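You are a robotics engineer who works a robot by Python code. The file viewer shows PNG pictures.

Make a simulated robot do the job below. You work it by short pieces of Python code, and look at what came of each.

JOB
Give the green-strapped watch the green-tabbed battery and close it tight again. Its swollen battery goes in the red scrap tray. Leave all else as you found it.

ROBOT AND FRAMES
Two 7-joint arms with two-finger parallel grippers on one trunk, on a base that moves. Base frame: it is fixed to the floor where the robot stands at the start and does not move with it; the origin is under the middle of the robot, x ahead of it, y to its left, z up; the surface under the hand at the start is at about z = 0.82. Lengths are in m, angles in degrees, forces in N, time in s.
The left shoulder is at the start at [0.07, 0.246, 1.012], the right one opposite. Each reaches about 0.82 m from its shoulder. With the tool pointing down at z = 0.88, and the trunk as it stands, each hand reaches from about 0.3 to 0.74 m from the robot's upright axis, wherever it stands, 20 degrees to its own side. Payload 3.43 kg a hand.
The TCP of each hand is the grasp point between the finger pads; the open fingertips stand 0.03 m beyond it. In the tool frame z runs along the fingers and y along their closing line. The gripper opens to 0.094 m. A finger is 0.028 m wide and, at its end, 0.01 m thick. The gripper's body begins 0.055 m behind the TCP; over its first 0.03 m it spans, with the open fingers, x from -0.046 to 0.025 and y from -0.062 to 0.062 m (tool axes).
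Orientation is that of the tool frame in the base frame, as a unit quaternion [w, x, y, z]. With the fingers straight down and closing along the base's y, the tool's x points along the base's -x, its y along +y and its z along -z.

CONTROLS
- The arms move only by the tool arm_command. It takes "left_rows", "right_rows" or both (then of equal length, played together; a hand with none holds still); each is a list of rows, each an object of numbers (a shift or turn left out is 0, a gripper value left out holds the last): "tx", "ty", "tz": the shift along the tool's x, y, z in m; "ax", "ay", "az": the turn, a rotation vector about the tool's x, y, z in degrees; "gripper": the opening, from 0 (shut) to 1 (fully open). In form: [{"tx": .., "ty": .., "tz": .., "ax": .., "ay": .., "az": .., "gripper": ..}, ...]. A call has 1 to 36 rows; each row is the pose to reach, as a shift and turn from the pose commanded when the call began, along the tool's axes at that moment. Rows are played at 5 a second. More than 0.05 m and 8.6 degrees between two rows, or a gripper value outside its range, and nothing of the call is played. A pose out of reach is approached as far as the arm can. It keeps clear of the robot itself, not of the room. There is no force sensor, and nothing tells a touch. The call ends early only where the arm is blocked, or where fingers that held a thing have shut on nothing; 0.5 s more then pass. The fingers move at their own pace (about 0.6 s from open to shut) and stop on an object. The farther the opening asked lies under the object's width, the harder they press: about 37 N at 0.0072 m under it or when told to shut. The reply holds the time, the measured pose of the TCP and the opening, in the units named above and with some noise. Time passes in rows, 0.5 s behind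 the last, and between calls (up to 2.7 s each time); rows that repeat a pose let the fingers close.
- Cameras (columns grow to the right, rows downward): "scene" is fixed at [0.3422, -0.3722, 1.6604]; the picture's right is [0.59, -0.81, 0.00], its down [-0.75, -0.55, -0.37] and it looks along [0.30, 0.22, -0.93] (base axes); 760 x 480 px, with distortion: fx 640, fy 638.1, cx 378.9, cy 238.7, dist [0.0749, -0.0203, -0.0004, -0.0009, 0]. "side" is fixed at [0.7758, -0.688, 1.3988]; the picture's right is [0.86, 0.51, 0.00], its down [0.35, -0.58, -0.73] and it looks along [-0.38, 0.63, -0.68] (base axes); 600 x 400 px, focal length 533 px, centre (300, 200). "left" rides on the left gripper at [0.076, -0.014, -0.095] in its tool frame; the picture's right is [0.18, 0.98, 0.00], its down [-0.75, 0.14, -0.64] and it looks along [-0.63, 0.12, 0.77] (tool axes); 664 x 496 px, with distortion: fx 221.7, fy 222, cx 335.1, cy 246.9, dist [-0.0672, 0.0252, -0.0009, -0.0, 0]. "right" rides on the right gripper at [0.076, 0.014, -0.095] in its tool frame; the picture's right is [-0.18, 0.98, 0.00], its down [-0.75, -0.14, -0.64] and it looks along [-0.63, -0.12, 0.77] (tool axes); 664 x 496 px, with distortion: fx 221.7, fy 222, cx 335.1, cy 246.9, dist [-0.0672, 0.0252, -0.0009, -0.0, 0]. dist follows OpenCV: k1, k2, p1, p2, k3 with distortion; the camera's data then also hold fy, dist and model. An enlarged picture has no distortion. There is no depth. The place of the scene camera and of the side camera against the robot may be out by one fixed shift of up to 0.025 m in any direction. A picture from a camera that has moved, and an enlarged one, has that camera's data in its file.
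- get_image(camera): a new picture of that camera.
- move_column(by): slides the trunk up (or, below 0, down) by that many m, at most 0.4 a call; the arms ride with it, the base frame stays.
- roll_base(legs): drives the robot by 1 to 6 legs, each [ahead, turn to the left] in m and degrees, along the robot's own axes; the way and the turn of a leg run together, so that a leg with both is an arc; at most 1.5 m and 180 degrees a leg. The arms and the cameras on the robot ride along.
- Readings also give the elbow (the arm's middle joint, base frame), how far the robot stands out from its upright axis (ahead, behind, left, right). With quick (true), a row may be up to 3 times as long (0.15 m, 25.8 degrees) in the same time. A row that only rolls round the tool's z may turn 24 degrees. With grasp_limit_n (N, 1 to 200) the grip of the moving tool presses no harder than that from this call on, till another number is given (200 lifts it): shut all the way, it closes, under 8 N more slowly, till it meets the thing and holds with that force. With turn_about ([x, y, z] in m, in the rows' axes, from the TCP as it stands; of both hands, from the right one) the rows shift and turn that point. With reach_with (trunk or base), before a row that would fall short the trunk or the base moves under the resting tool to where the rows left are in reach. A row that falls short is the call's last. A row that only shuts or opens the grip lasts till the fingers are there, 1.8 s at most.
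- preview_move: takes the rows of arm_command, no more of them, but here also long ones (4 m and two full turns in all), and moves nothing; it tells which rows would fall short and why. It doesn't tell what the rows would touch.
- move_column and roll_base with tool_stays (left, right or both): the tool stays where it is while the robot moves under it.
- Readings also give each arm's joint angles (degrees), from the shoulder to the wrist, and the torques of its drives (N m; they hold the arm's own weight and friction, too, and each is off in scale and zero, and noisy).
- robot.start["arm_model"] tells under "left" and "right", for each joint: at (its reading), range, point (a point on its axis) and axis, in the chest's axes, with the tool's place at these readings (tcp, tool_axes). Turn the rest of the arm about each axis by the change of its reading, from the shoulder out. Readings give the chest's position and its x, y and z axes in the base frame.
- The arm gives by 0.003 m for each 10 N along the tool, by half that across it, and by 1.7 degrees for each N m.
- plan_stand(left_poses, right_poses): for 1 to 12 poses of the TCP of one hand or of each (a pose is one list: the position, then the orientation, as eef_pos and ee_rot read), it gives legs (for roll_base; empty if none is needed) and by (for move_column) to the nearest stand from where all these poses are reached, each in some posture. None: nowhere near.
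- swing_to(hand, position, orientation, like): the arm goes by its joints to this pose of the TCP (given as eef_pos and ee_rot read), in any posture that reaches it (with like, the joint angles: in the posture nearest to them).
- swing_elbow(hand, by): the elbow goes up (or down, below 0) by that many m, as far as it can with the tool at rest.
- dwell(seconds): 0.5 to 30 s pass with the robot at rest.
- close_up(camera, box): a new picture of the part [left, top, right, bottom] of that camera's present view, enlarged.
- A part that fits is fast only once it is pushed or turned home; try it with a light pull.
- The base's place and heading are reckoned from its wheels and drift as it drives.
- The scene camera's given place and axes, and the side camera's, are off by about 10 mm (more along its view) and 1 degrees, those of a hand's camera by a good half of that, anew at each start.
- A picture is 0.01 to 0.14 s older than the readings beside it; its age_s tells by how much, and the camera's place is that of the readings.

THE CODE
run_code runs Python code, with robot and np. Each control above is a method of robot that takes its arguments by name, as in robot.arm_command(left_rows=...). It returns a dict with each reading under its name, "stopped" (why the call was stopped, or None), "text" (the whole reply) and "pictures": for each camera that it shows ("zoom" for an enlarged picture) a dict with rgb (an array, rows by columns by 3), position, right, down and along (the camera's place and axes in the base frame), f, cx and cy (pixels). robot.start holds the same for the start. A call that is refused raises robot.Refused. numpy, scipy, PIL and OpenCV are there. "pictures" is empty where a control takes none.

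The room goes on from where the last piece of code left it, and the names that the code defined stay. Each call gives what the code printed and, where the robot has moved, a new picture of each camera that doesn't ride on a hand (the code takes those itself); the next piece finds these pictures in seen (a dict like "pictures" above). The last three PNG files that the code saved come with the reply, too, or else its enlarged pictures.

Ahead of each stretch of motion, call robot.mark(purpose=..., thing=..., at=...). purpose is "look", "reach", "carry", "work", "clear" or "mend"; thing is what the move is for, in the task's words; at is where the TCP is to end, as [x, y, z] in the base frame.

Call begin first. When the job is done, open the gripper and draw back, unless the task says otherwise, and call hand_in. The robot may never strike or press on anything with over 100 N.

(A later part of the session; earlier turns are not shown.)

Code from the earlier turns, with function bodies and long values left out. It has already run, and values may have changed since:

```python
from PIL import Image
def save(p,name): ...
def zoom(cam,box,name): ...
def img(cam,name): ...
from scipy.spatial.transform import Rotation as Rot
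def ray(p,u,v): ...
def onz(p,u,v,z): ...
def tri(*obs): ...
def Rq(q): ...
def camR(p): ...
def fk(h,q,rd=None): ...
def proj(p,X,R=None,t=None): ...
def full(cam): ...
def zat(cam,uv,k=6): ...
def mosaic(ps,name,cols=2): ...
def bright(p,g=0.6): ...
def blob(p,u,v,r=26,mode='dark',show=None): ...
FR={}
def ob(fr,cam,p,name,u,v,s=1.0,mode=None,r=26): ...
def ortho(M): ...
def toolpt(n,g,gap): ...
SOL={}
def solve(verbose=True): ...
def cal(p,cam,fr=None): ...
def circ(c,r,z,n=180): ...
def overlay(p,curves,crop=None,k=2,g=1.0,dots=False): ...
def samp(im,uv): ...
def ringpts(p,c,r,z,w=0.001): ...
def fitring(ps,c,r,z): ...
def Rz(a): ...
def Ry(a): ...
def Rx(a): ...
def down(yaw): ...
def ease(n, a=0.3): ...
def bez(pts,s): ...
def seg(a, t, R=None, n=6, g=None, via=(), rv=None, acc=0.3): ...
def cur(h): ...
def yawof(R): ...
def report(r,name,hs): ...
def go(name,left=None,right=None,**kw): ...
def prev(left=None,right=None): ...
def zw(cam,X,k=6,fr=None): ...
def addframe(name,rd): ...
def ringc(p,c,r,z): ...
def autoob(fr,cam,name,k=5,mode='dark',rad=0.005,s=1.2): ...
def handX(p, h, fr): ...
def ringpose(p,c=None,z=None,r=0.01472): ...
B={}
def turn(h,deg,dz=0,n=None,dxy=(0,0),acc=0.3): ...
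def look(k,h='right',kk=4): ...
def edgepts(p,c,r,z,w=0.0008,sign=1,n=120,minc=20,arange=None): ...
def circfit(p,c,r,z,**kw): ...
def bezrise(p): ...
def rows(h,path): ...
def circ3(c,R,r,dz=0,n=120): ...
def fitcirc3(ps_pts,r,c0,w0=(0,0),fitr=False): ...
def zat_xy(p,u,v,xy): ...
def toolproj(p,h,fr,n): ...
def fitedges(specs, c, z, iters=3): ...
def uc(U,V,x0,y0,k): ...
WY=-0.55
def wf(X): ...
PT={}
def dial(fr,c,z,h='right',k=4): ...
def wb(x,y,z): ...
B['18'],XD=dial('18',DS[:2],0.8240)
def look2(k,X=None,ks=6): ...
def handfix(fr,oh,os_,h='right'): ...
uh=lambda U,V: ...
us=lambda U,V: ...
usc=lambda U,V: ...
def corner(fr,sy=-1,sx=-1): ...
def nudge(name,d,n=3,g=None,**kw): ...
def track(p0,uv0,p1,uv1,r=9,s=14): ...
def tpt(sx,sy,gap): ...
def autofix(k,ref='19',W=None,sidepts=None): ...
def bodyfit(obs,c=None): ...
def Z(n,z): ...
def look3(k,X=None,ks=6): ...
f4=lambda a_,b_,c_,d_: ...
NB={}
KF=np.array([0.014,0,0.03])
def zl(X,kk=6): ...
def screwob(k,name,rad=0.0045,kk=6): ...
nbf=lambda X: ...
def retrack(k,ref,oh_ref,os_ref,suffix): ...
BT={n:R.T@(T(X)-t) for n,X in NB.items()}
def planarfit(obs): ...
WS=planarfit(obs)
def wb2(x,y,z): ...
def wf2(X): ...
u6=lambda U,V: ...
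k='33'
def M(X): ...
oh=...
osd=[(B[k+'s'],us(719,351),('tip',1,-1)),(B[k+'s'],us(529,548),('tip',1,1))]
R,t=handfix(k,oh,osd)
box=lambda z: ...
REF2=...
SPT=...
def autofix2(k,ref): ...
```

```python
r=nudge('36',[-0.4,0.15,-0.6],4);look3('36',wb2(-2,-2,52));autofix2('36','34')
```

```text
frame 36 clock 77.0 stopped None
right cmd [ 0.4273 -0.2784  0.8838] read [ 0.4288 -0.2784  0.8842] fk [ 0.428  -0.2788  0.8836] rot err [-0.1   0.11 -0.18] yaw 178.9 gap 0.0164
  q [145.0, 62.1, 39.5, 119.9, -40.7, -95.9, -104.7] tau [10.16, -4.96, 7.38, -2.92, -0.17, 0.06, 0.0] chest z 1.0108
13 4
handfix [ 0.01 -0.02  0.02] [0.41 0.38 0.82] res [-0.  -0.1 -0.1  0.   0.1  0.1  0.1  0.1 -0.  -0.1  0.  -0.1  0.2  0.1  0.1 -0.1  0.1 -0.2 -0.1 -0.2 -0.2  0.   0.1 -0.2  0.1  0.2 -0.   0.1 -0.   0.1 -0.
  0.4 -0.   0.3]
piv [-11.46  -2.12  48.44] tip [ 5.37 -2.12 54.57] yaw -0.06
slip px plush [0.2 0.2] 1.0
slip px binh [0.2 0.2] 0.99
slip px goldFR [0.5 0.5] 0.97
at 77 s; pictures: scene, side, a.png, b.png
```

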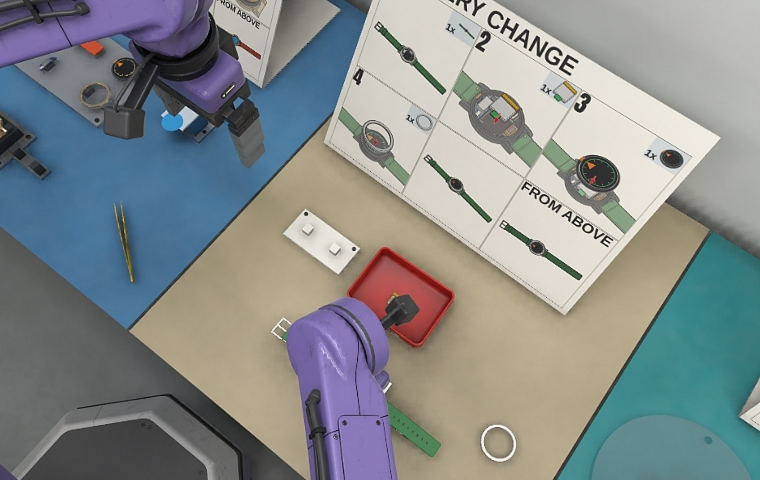

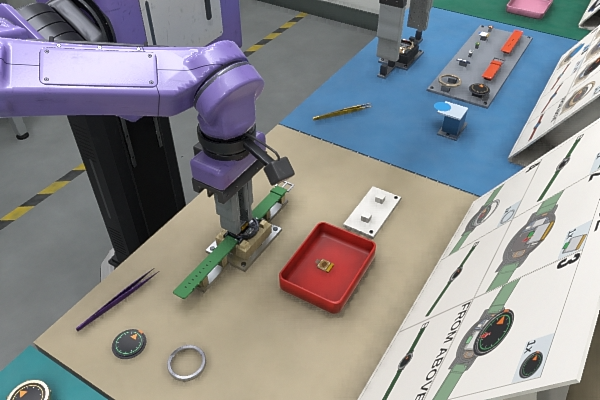

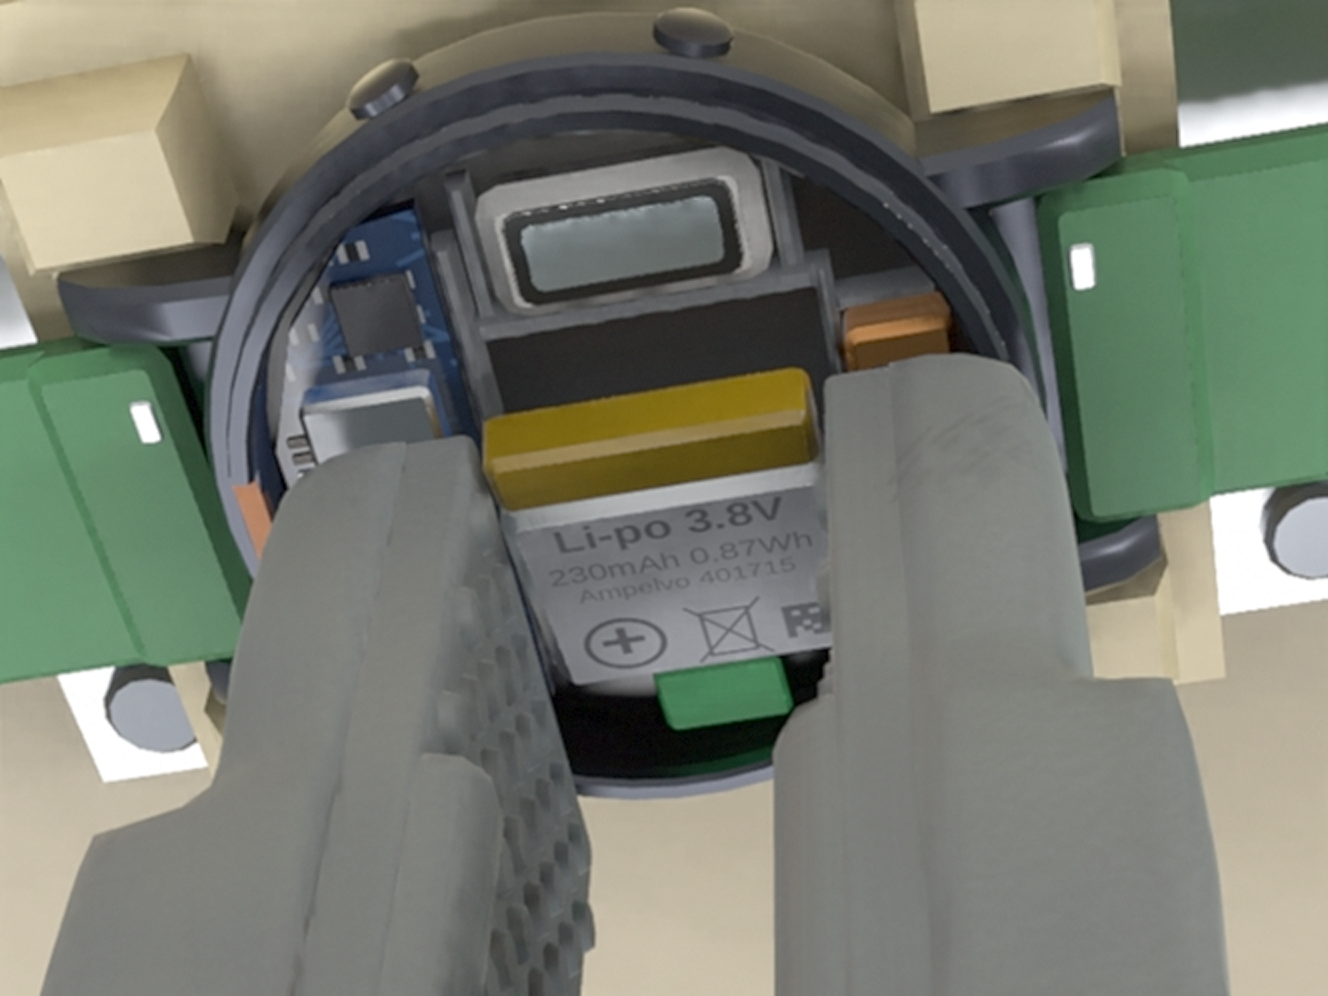

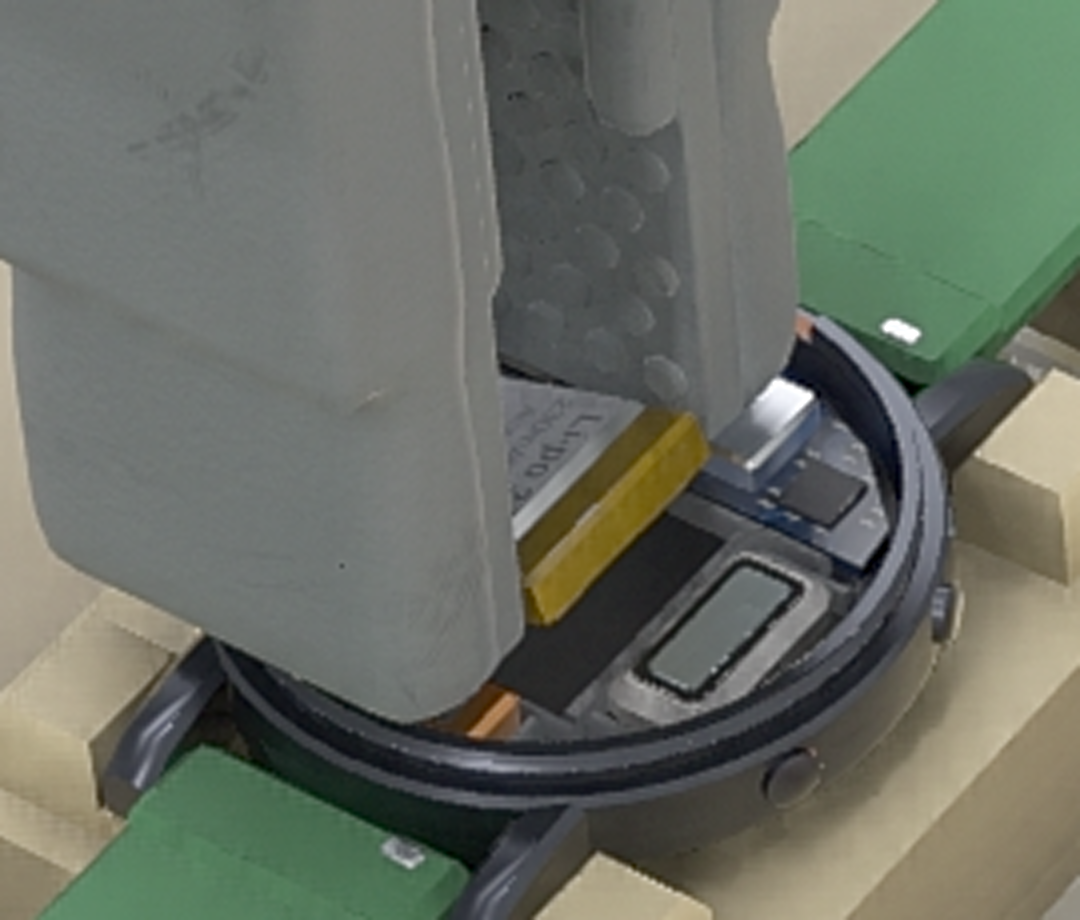

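```python
r=nudge('37',[-0.45,-0.1,-0.8],4);look3('37',wb2(-2,-2,52));autofix2('37','34')
```

```text
frame 37 clock 78.0 stopped None
right cmd [ 0.4268 -0.2785  0.883 ] read [ 0.427  -0.279   0.8835] fk [ 0.4271 -0.2794  0.8831] rot err [-0.07  0.12 -0.22] yaw 178.8 gap 0.0164
  q [145.1, 62.4, 39.4, 120.1, -40.8, -96.0, -104.6] tau [10.69, -5.79, 7.49, -2.31, -0.09, 0.1, 0.11] chest z 1.0108
13 3
handfix [ 0.03 -0.06 -0.  ] [0.78 0.8  0.75] res [-0.3 -0.3 -0.4 -0.2 -0.1 -0.3 -0.1 -0.4 -0.2 -0.3 -0.  -0.2 -0.  -0.2 -0.  -0.3  0.1 -0.4 -0.  -0.2 -0.1 -0.   0.3 -0.1 -0.3 -0.3  1.1  0.7  1.1  0.7  1.1
  0.9]
piv [-12.16  -2.31  47.81] tip [ 4.67 -2.34 53.95] yaw -0.13
slip px plush [0.2 0.2] 0.99
slip px binh [0.2 0.2] 0.98
slip px goldFR [0.2 0.5] 0.95
at 78 s; pictures: scene, side, a.png, b.png
```

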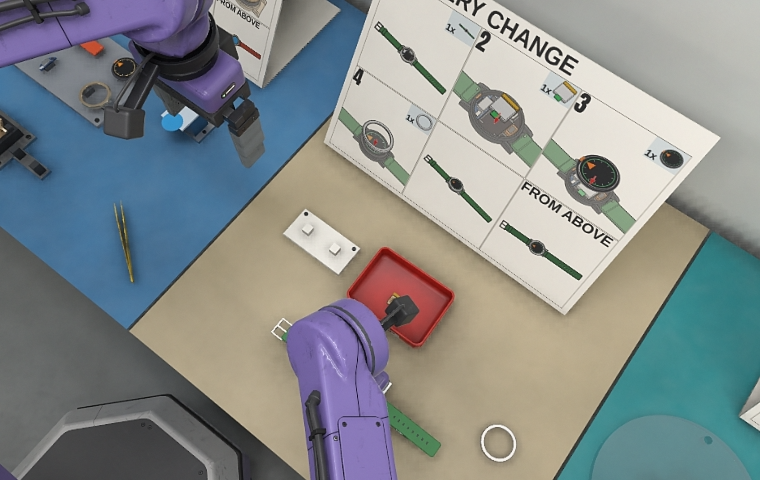

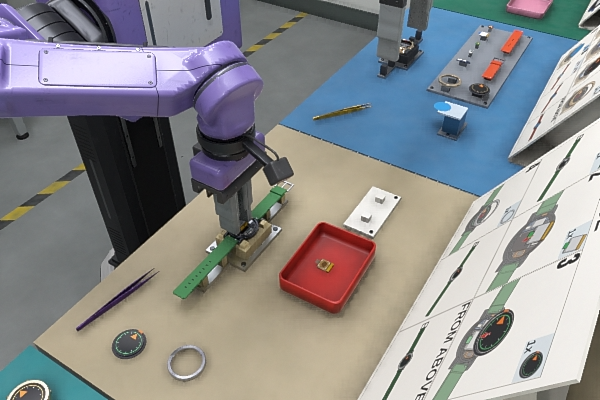

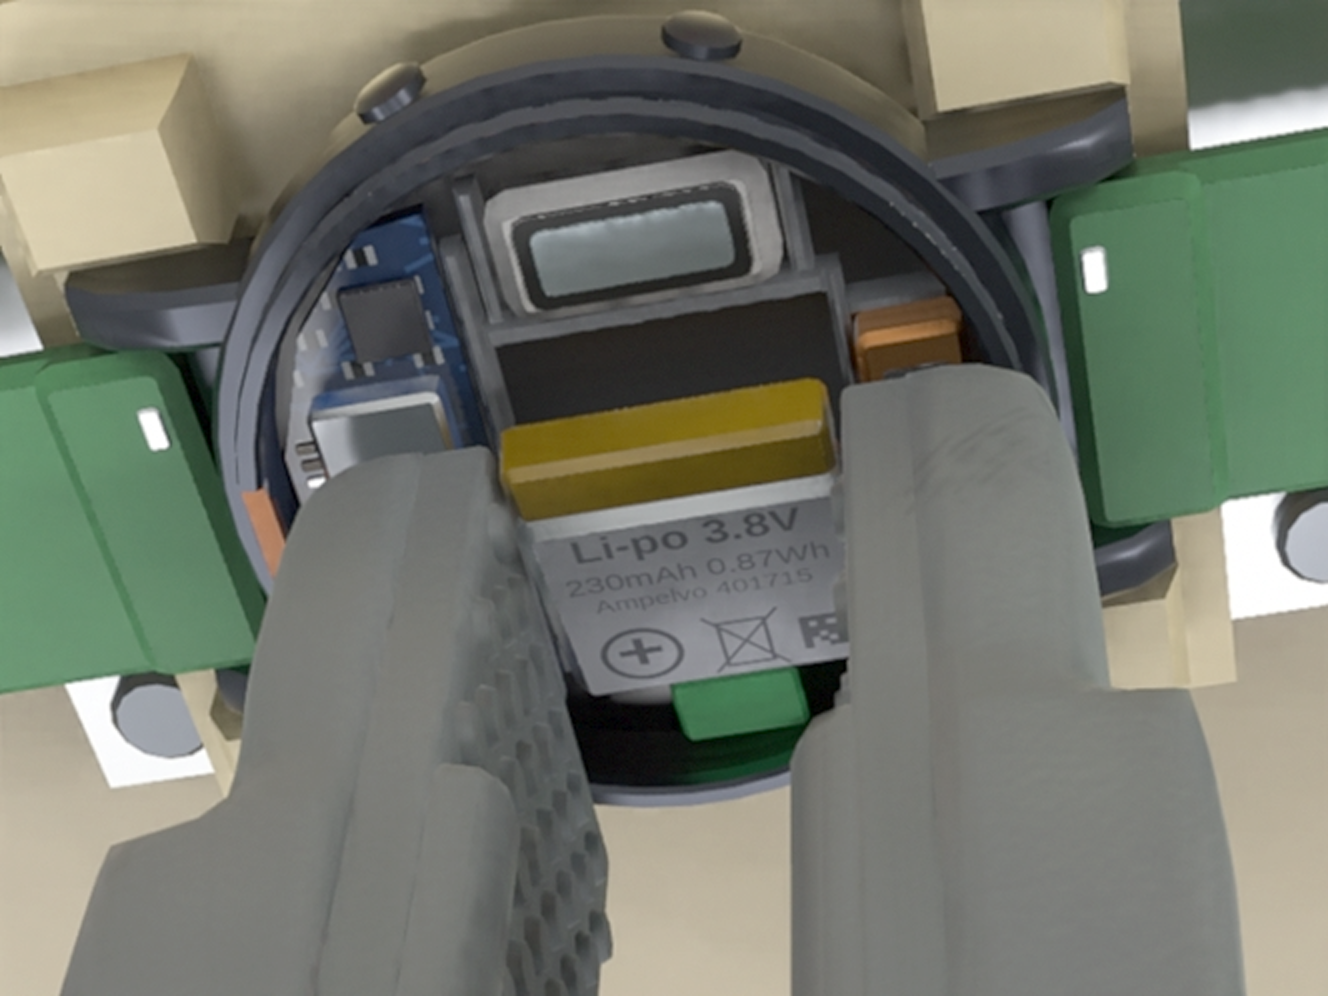

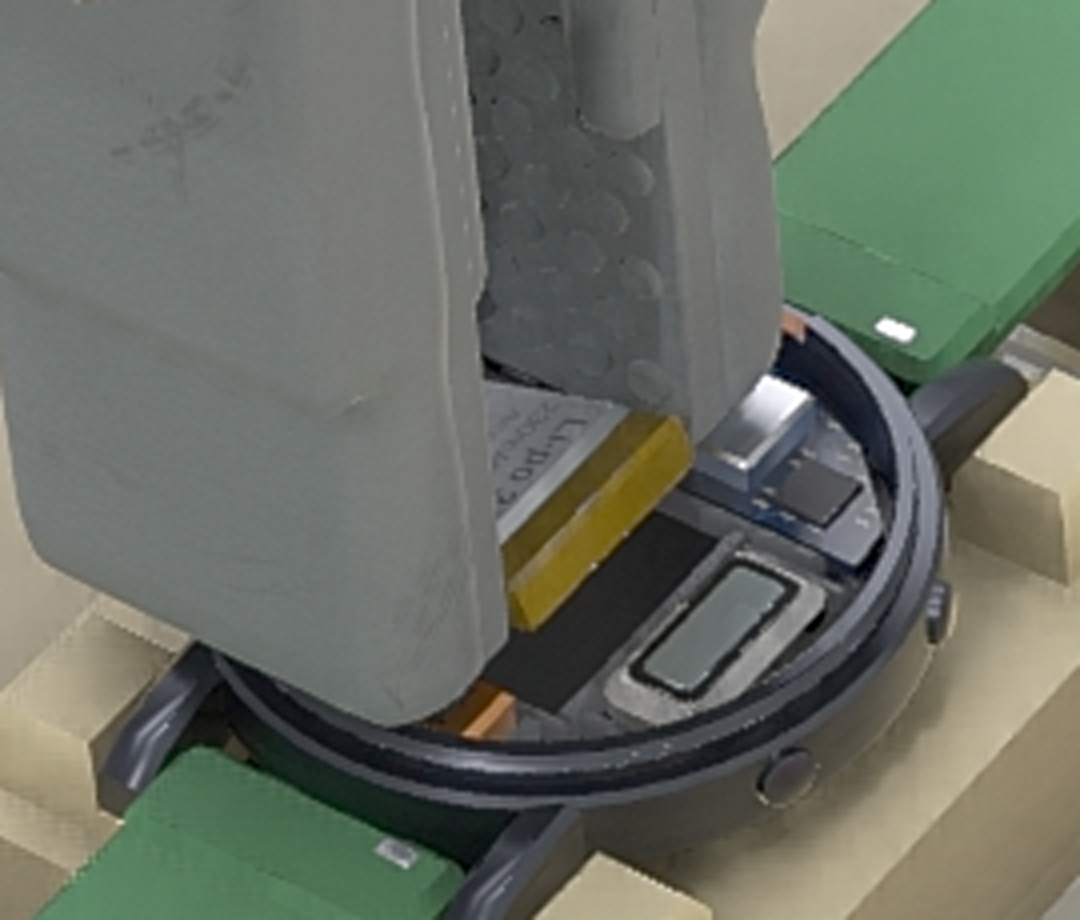

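```python
a=cur('right')
robot.mark(purpose='clear',thing='green-tabbed battery',at=a[0].tolist())
r=go('38',right=[(a[0],a[1],0.023/0.094)]);look3('38',wb2(-2,-2,52))
```

```text
frame 38 clock 78.5 stopped None
right cmd [ 0.4268 -0.2785  0.883 ] read [ 0.4271 -0.2791  0.8834] fk [ 0.4269 -0.2793  0.8827] rot err [-0.09  0.17 -0.17] yaw 178.9 gap 0.023
  q [145.1, 62.3, 39.3, 120.1, -40.8, -95.9, -104.7] tau [10.33, -4.88, 7.41, -2.92, -0.12, 0.01, 0.01] chest z 1.0108
at 79 s; pictures: scene, side, a.png, b.png
```

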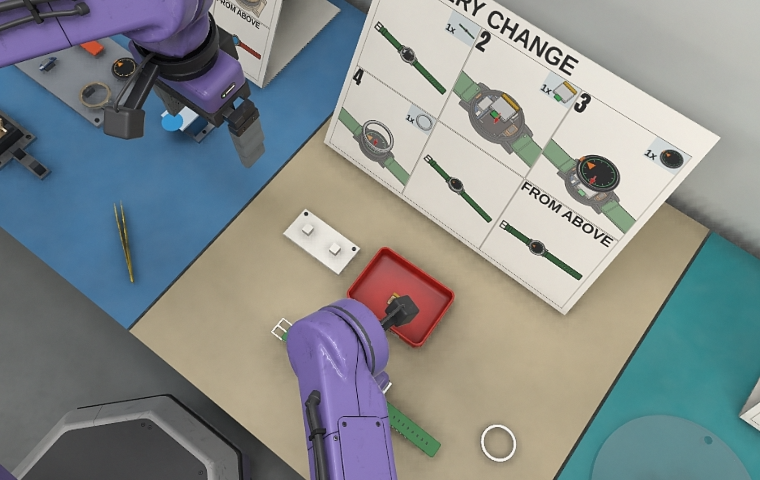

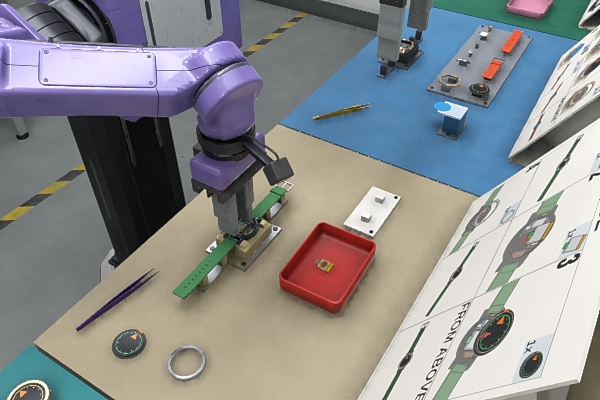

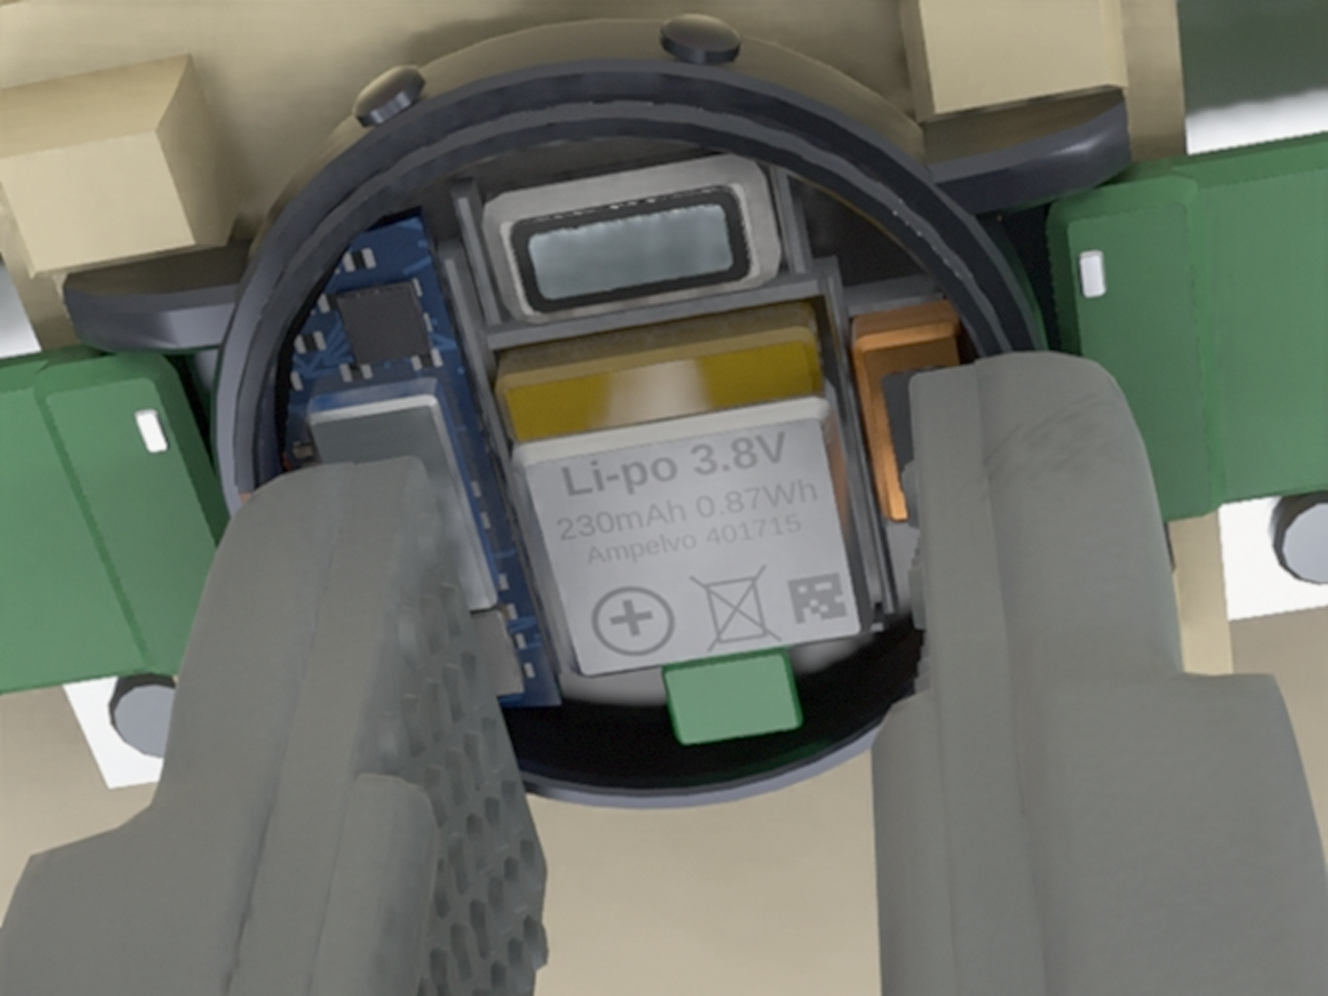

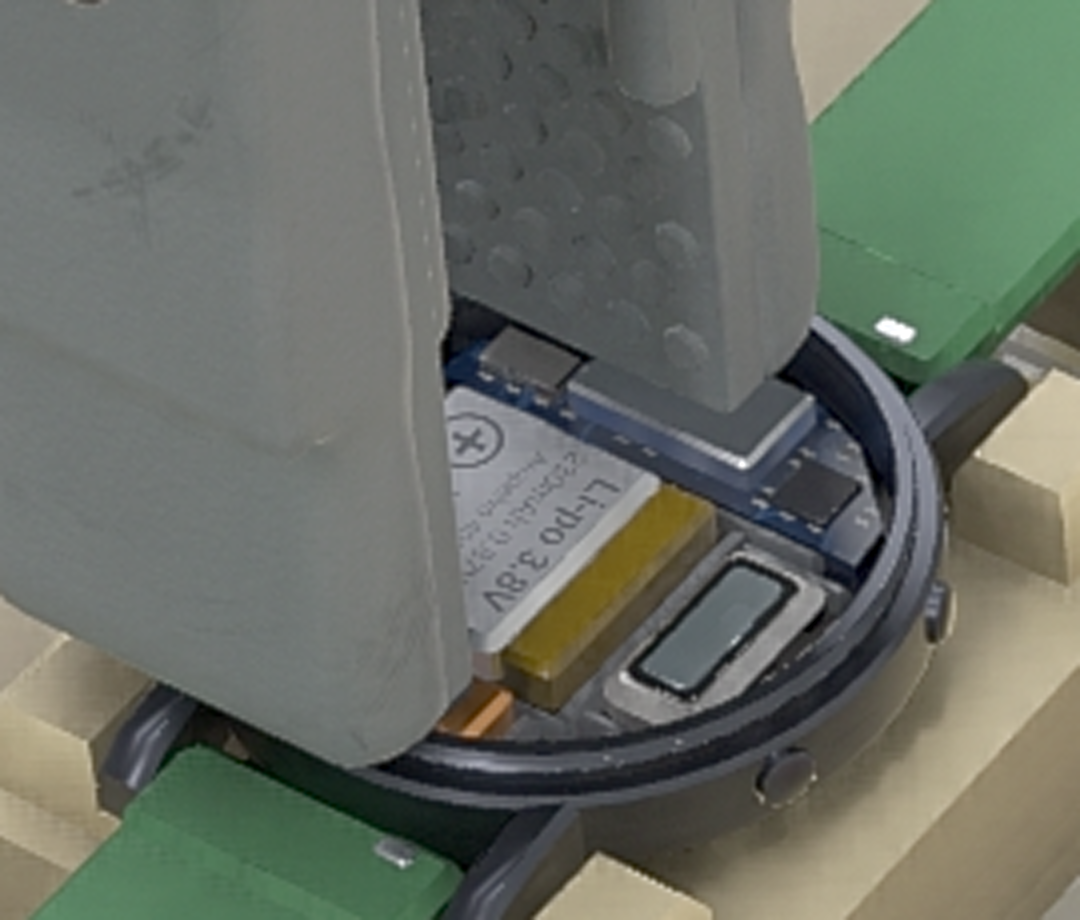

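```python
k='38'
obs=[]
for X in [PT[n] for n in('shield2','spk FL','spk NL','spk NR','chip1','chip2')]+[wb(5.5,-25,48.5),wb(5.5,25,48.5),wb(20.5,-9,46),wb(20.5,9,46)]:
    uv,c=track(B['16s'],proj(B['16s'],X)[0],B[k+'s'],proj(B[k+'s'],X+[0,-0.001,0])[0],6,5)
    if c>0.8:obs.append((B[k+'s'],uv,X))
WS=planarfit(obs);print(len(obs))
oh=[(B[k],uh(435,398),M(Z('shield2',51.0))),(B[k],uh(310,418),M(Z('shield1',51.0))),(B[k],uh(497,606),M(Z('shield3',51.0))),(B[k],uh(882,376),M(PT['motor in FL'])),(B[k],uh(412,282),M(PT['chip2'])),(B[k],uh(421,216),M(PT['pcb FR']))]
R,t=handfix(k,oh,[(B[k+'s'],us(729,413),('tip',1,-1)),(B[k+'s'],us(472,686),('tip',1,1))]);B[k]=cal(B[k],'right',k);print('tip',wf2(t+R@KF))
print('plus',wf2(tri((B[k],*uh(632,620)),(B[k+'s'],*us(469,439)))[0]))
NBW={n:wb2(*(nbf(X)+[-4.7,-2.2,51.0])) for n,X in NB.items()}
T=bodyfit([(B[k],uh(632,620),NBW['plus']),(B[k],uh(735,608),NBW['bin']),(B[k],uh(582,673),NBW['topNL']),(B[k],uh(861,631),NBW['topNR']),(B[k],uh(820,418),NBW['topFR']),(B[k],uh(525,467),NBW['topFL']),
 (B[k+'s'],us(469,439),NBW['plus']),(B[k+'s'],us(456,385),NBW['topNL']),(B[k+'s'],us(650,474),NBW['topFL']),(B[k+'s'],us(712,503),NBW['goldFL']),(B[k+'s'],us(549,675),NBW['goldFR'])],c=wb2(-4.7,-2.2,51))
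for n in('topNL','topNR','topFL','topFR','goldFL','goldFR'):print(n,wf2(T(NBW[n])))
```

```text
watch shift [-0.28 -1.1 ] turn -0.77 res 0.0
4
handfix [ 0.07 -0.02  0.  ] [0.54 0.69 0.56] res [-0.6  1.5  0.1  0.4 -1.7 -0.9  1.6  0.   1.   0.5 -0.2 -0.3 -1.2  1.4 -0.3 -2.1]
tip [ 4.65 -2.22 53.38]
plus [-8.53  2.25 51.51]
body rot [ 1.5 -1.1 -0.5] shift [-0.44  0.25 -0.15] res 1.9
topNL [-11.88   5.84  50.93]
topNR [-11.89  -9.74  50.59]
topFL [ 1.64  5.74 51.09]
topFR [ 1.53 -9.7  50.79]
goldFL [ 5.96  5.83 51.1 ]
goldFR [ 5.74 -9.74 50.81]
at 79 s; pictures: none, as the robot has not moved
```

```python
RP=Rz(WY+WS[2])@Ry(18)@down(180)
KP=np.array([0.014,-(0.023/2+0.005),0.03])
a=cur('right');off=SOL['H'][('38','right')][1]-a[0];print(off)
tp=wb2(-3.2,-2.2,52.6)-RP@KP
robot.mark(purpose='work',thing='press the green-tabbed battery home',at=(tp-[0,0,0.002]).tolist())
k0=a[0]+a[1]@KP;k1=tp+RP@KP
path=[(bez([k0,k0+[0,0,0.009],k1+[0,0,0.014],k1],s),Rot.from_rotvec(Rot.from_matrix(RP@a[1].T).as_rotvec()*s).as_matrix()@a[1]) for s in ease(7)]
path=[(c-R@KP,R,a[2]) for c,R in path]
for t,R,g in path:print(wf2(t+R@KP),wf2(t+R@(KP-[0.014,0,0])))
pr=prev(right=path)
if 'every row' in pr['text']:
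    r=go('39',right=path);look3('39',wb2(-2,-2,52));f=FR['39']['right'];print(wf2(f['t']+f['R']@KP))
```

```text
[ 0.0007 -0.      0.0005]
[ 3.89 14.2  54.34] [-10.11  14.11  54.58]
[ 3.2  12.6  57.74] [-10.77  12.52  58.62]
[ 1.42  8.48 60.77] [-12.47   8.42  62.53]
[-0.71  3.57 61.36] [-14.46   3.53  63.99]
[-2.47 -0.52 58.82] [-16.03  -0.54  62.32]
[-3.15 -2.08 54.6 ] [-16.53  -2.08  58.71]
[-3.2 -2.2 52.6] [-16.51  -2.2   56.93]
every row is in reach
frame 39 clock 80.6 stopped None
right cmd [ 0.4291 -0.295   0.8855] read [ 0.4302 -0.2954  0.8868] fk [ 0.429  -0.2958  0.8858] rot err [-0.08 -0.02  0.05] yaw 178.7 gap 0.023
  q [140.5, 52.9, 37.0, 105.9, -19.3, -108.7, -109.3] tau [11.84, -5.16, 6.98, -3.33, 0.16, -0.15, 0.12] chest z 1.0108
[-3.03 -2.94 53.19]
at 81 s; pictures: scene, side, a.png, b.png
```

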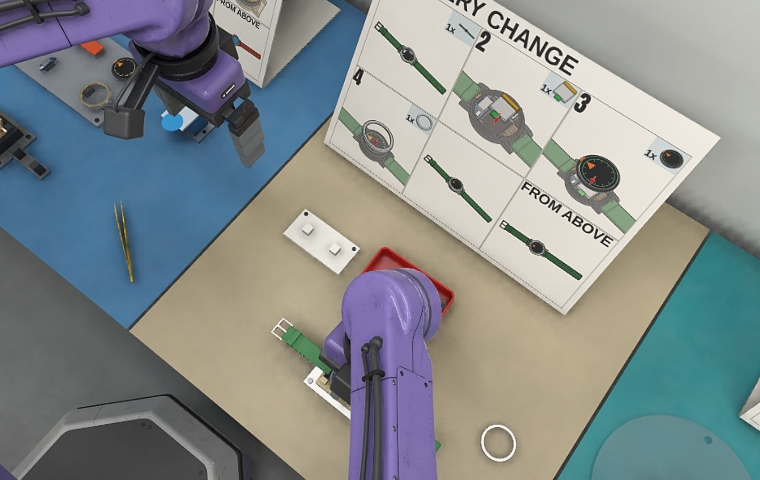

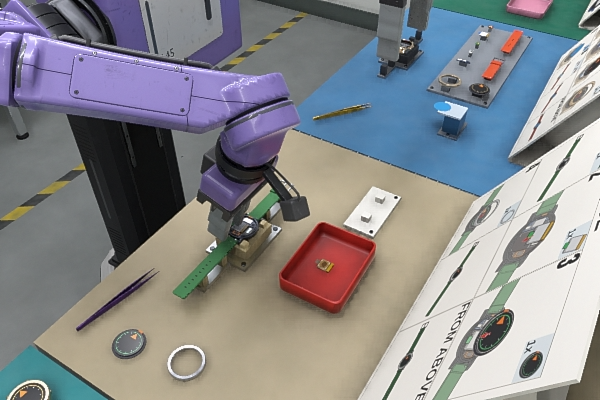

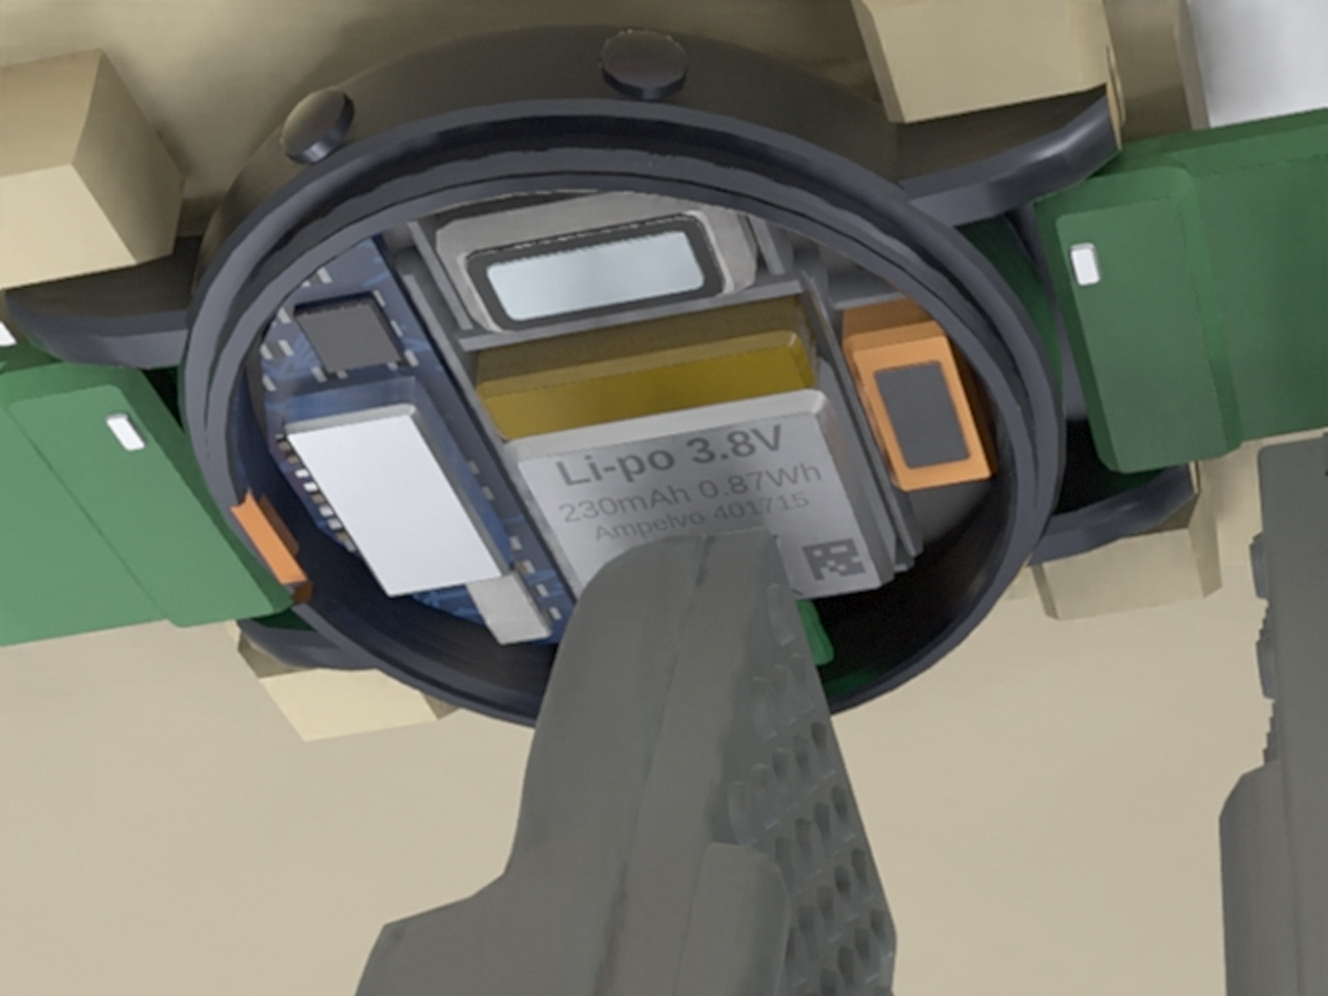

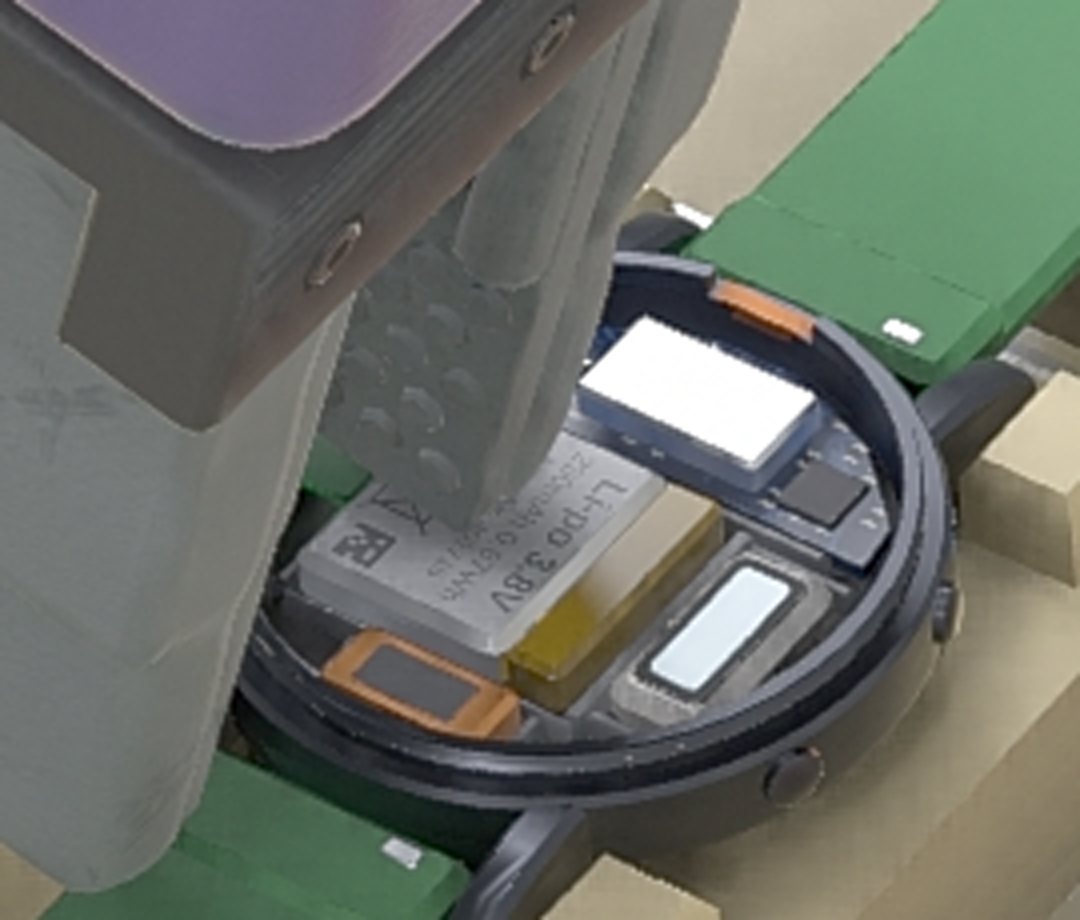

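```python
r=nudge('40',[0,0.3,-4.5],5);look3('40',wb2(-2,-2,52));f=FR['40']['right'];print(wf2(f['t']+f['R']@KP))
for n,uv in {'qr':(362,545),'text':(520,580),'text2':(605,495),'goldFR':(555,680),'motor':(410,680),'spk':(720,625),'shield':(755,465)}.items():
    q,c=track(B['39s'],us(*uv),B['40s'],us(*uv),7,4);print(n,(q-us(*uv)).round(2),round(c,2))
```

```text
frame 40 clock 81.7 stopped None
right cmd [ 0.4291 -0.2947  0.881 ] read [ 0.4305 -0.2942  0.8843] fk [ 0.4299 -0.295   0.885 ] rot err [-0.21 -0.1   0.18] yaw 178.9 gap 0.0231
  q [140.0, 52.7, 37.1, 105.9, -19.8, -108.2, -109.5] tau [10.69, -4.2, 6.06, -2.13, -0.1, 0.26, 0.06] chest z 1.0126
[-2.27 -2.08 51.95]
qr [ 1.75 -0.25] 0.93
text [ 1.75 -0.25] 0.95
text2 [ 1.75 -0.25] 0.93
goldFR [ 1.5 -0.5] 0.88
motor [ 0.   -1.25] 0.96
spk [ 2. -1.] 1.0
shield [ 1.5 -0.5] 0.99
at 82 s; pictures: scene, side, a.png, b.png
```

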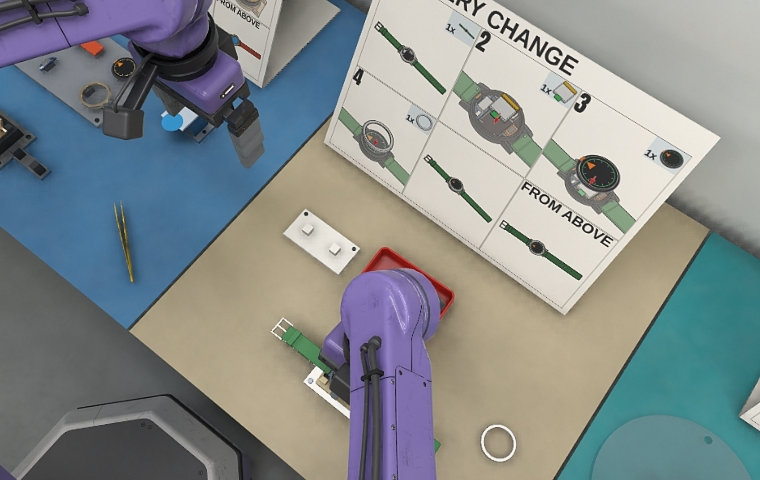

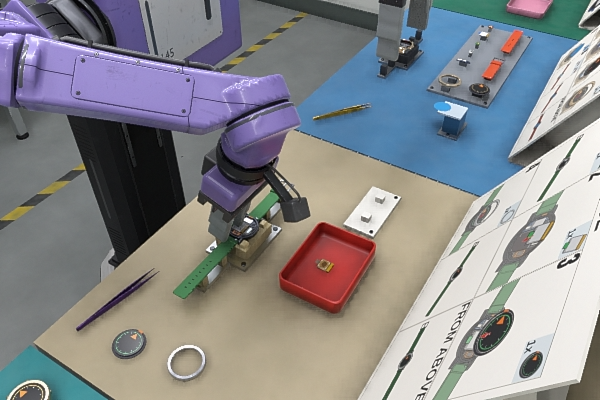

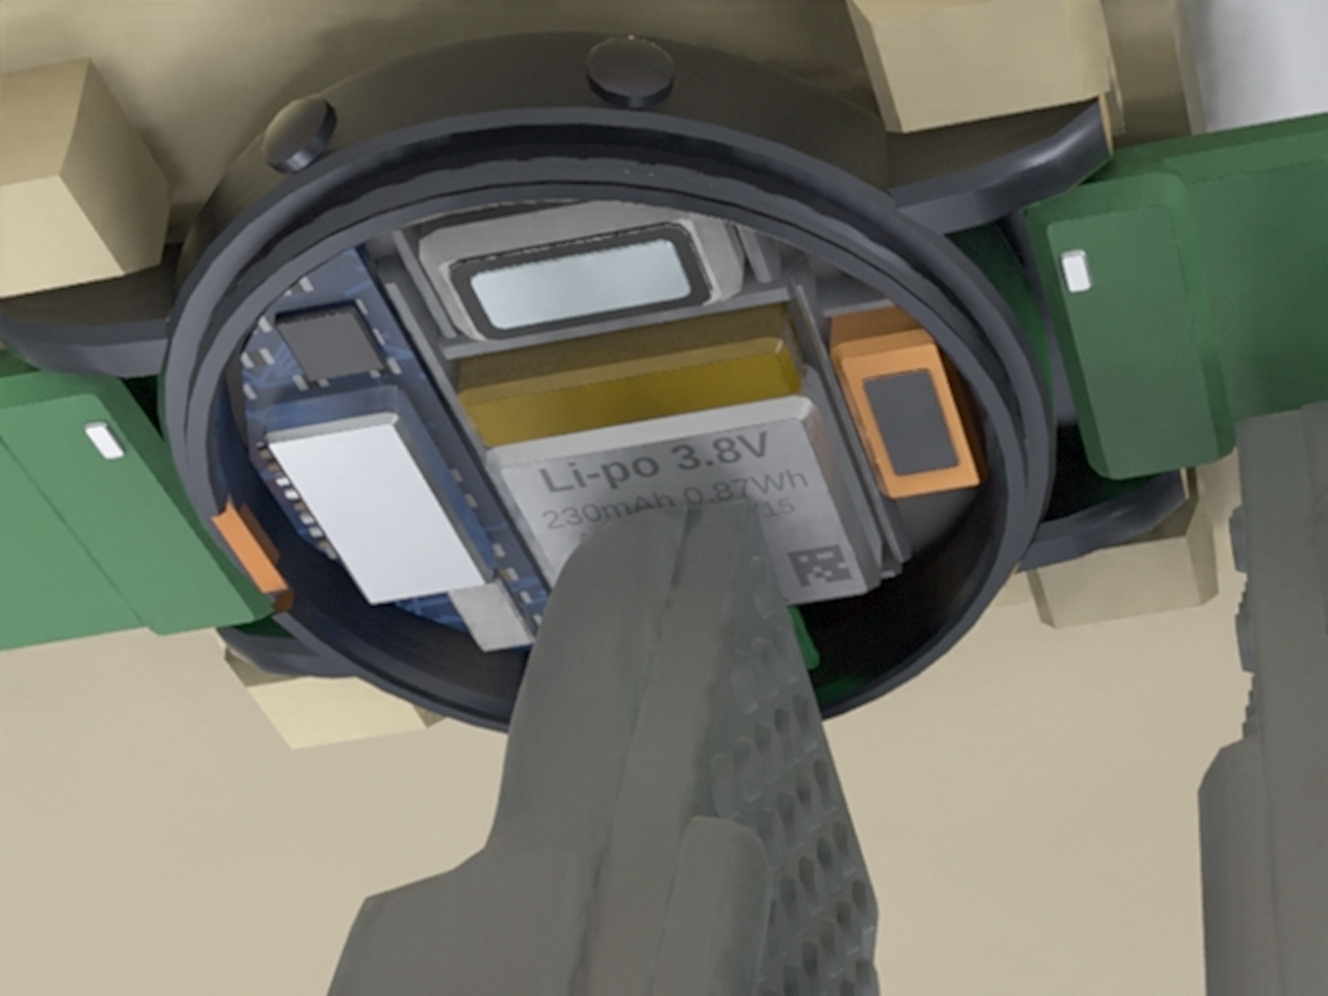

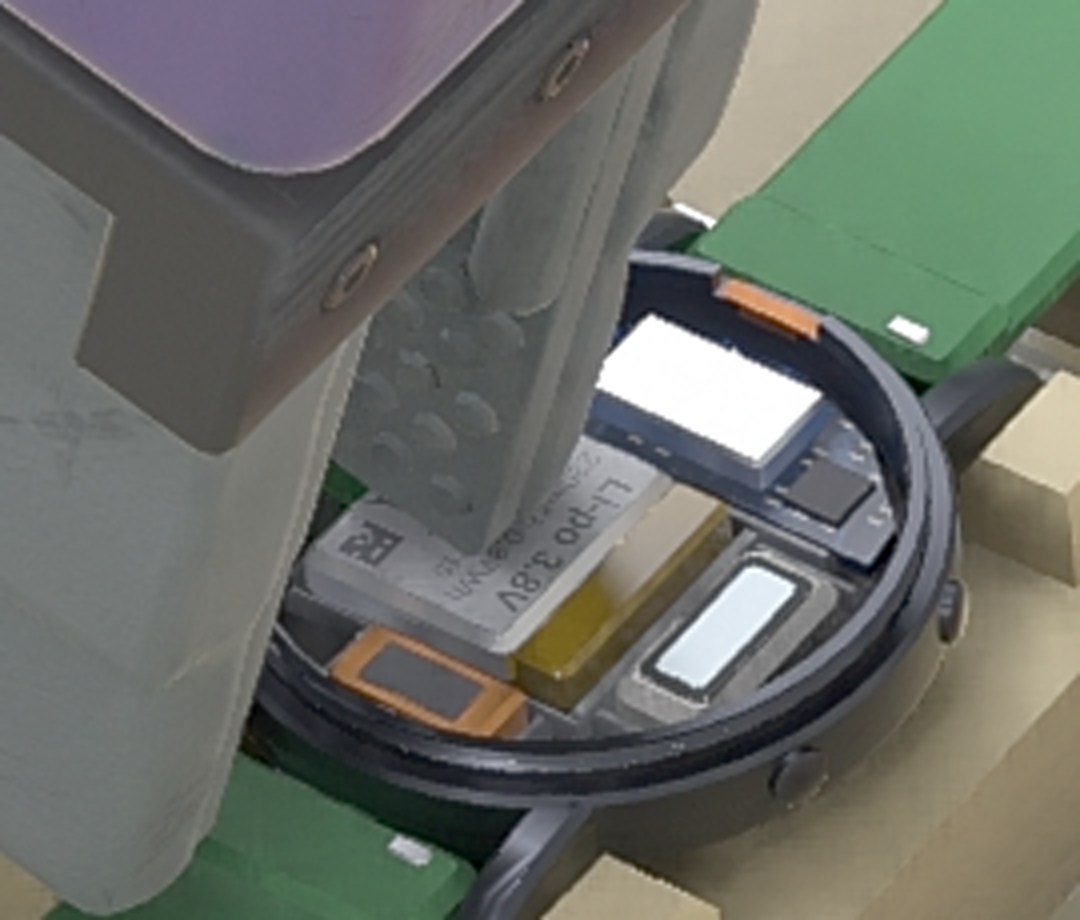

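```python
robot.mark(purpose='reach',thing='display of the watch',at=[float(XD[0]),float(XD[1]),0.8523])
a=cur('right');hl=np.array([XD[0],XD[1],0.8565])
path=seg(a,hl,down(135),n=15,via=[a[0]+[0,0,0.07],hl+[0,0,0.10]],acc=0.35)
path=[(t,R,a[2] if i<4 else 0.044/0.094) for i,(t,R,g) in enumerate(path)]
pr=prev(right=path)
if 'every row' in pr['text']:
    r=go('41',right=path);B['41'],X=dial('41',XD[:2],0.8244)
    W4=wb2(0,0,50);B['41c']=zw('scene',W4,6);B['41s']=zw('side',W4,6)
    Image.fromarray(overlay(B['41c'],[],(260,120,500,360),5,g=0.8)).save('a.png');Image.fromarray(overlay(B['41s'],[],(185,110,415,300),5,g=0.7)).save('b.png');save(B['41'],'c.png')
```

```text
every row is in reach
frame 41 clock 85.2 stopped None
right cmd [ 0.4146 -0.4855  0.8565] read [ 0.4157 -0.4861  0.8574] fk [ 0.4158 -0.4857  0.8571] rot err [-0.06  0.03  0.1 ] yaw 135.1 gap 0.0444
  q [151.5, 94.9, 36.8, 106.7, -49.1, -123.1, -78.5] tau [7.82, -10.75, 8.28, 0.4, 0.0, 0.09, 0.08] chest z 1.0128
dial [ 0.4157 -0.4851  0.8248] 72 in tool [-0.58 -0.45 32.35] free fit [-0.56 -0.44 32.31] tilt [-0.  -0.1]
at 85 s; pictures: scene, side, a.png, b.png, c.png
```

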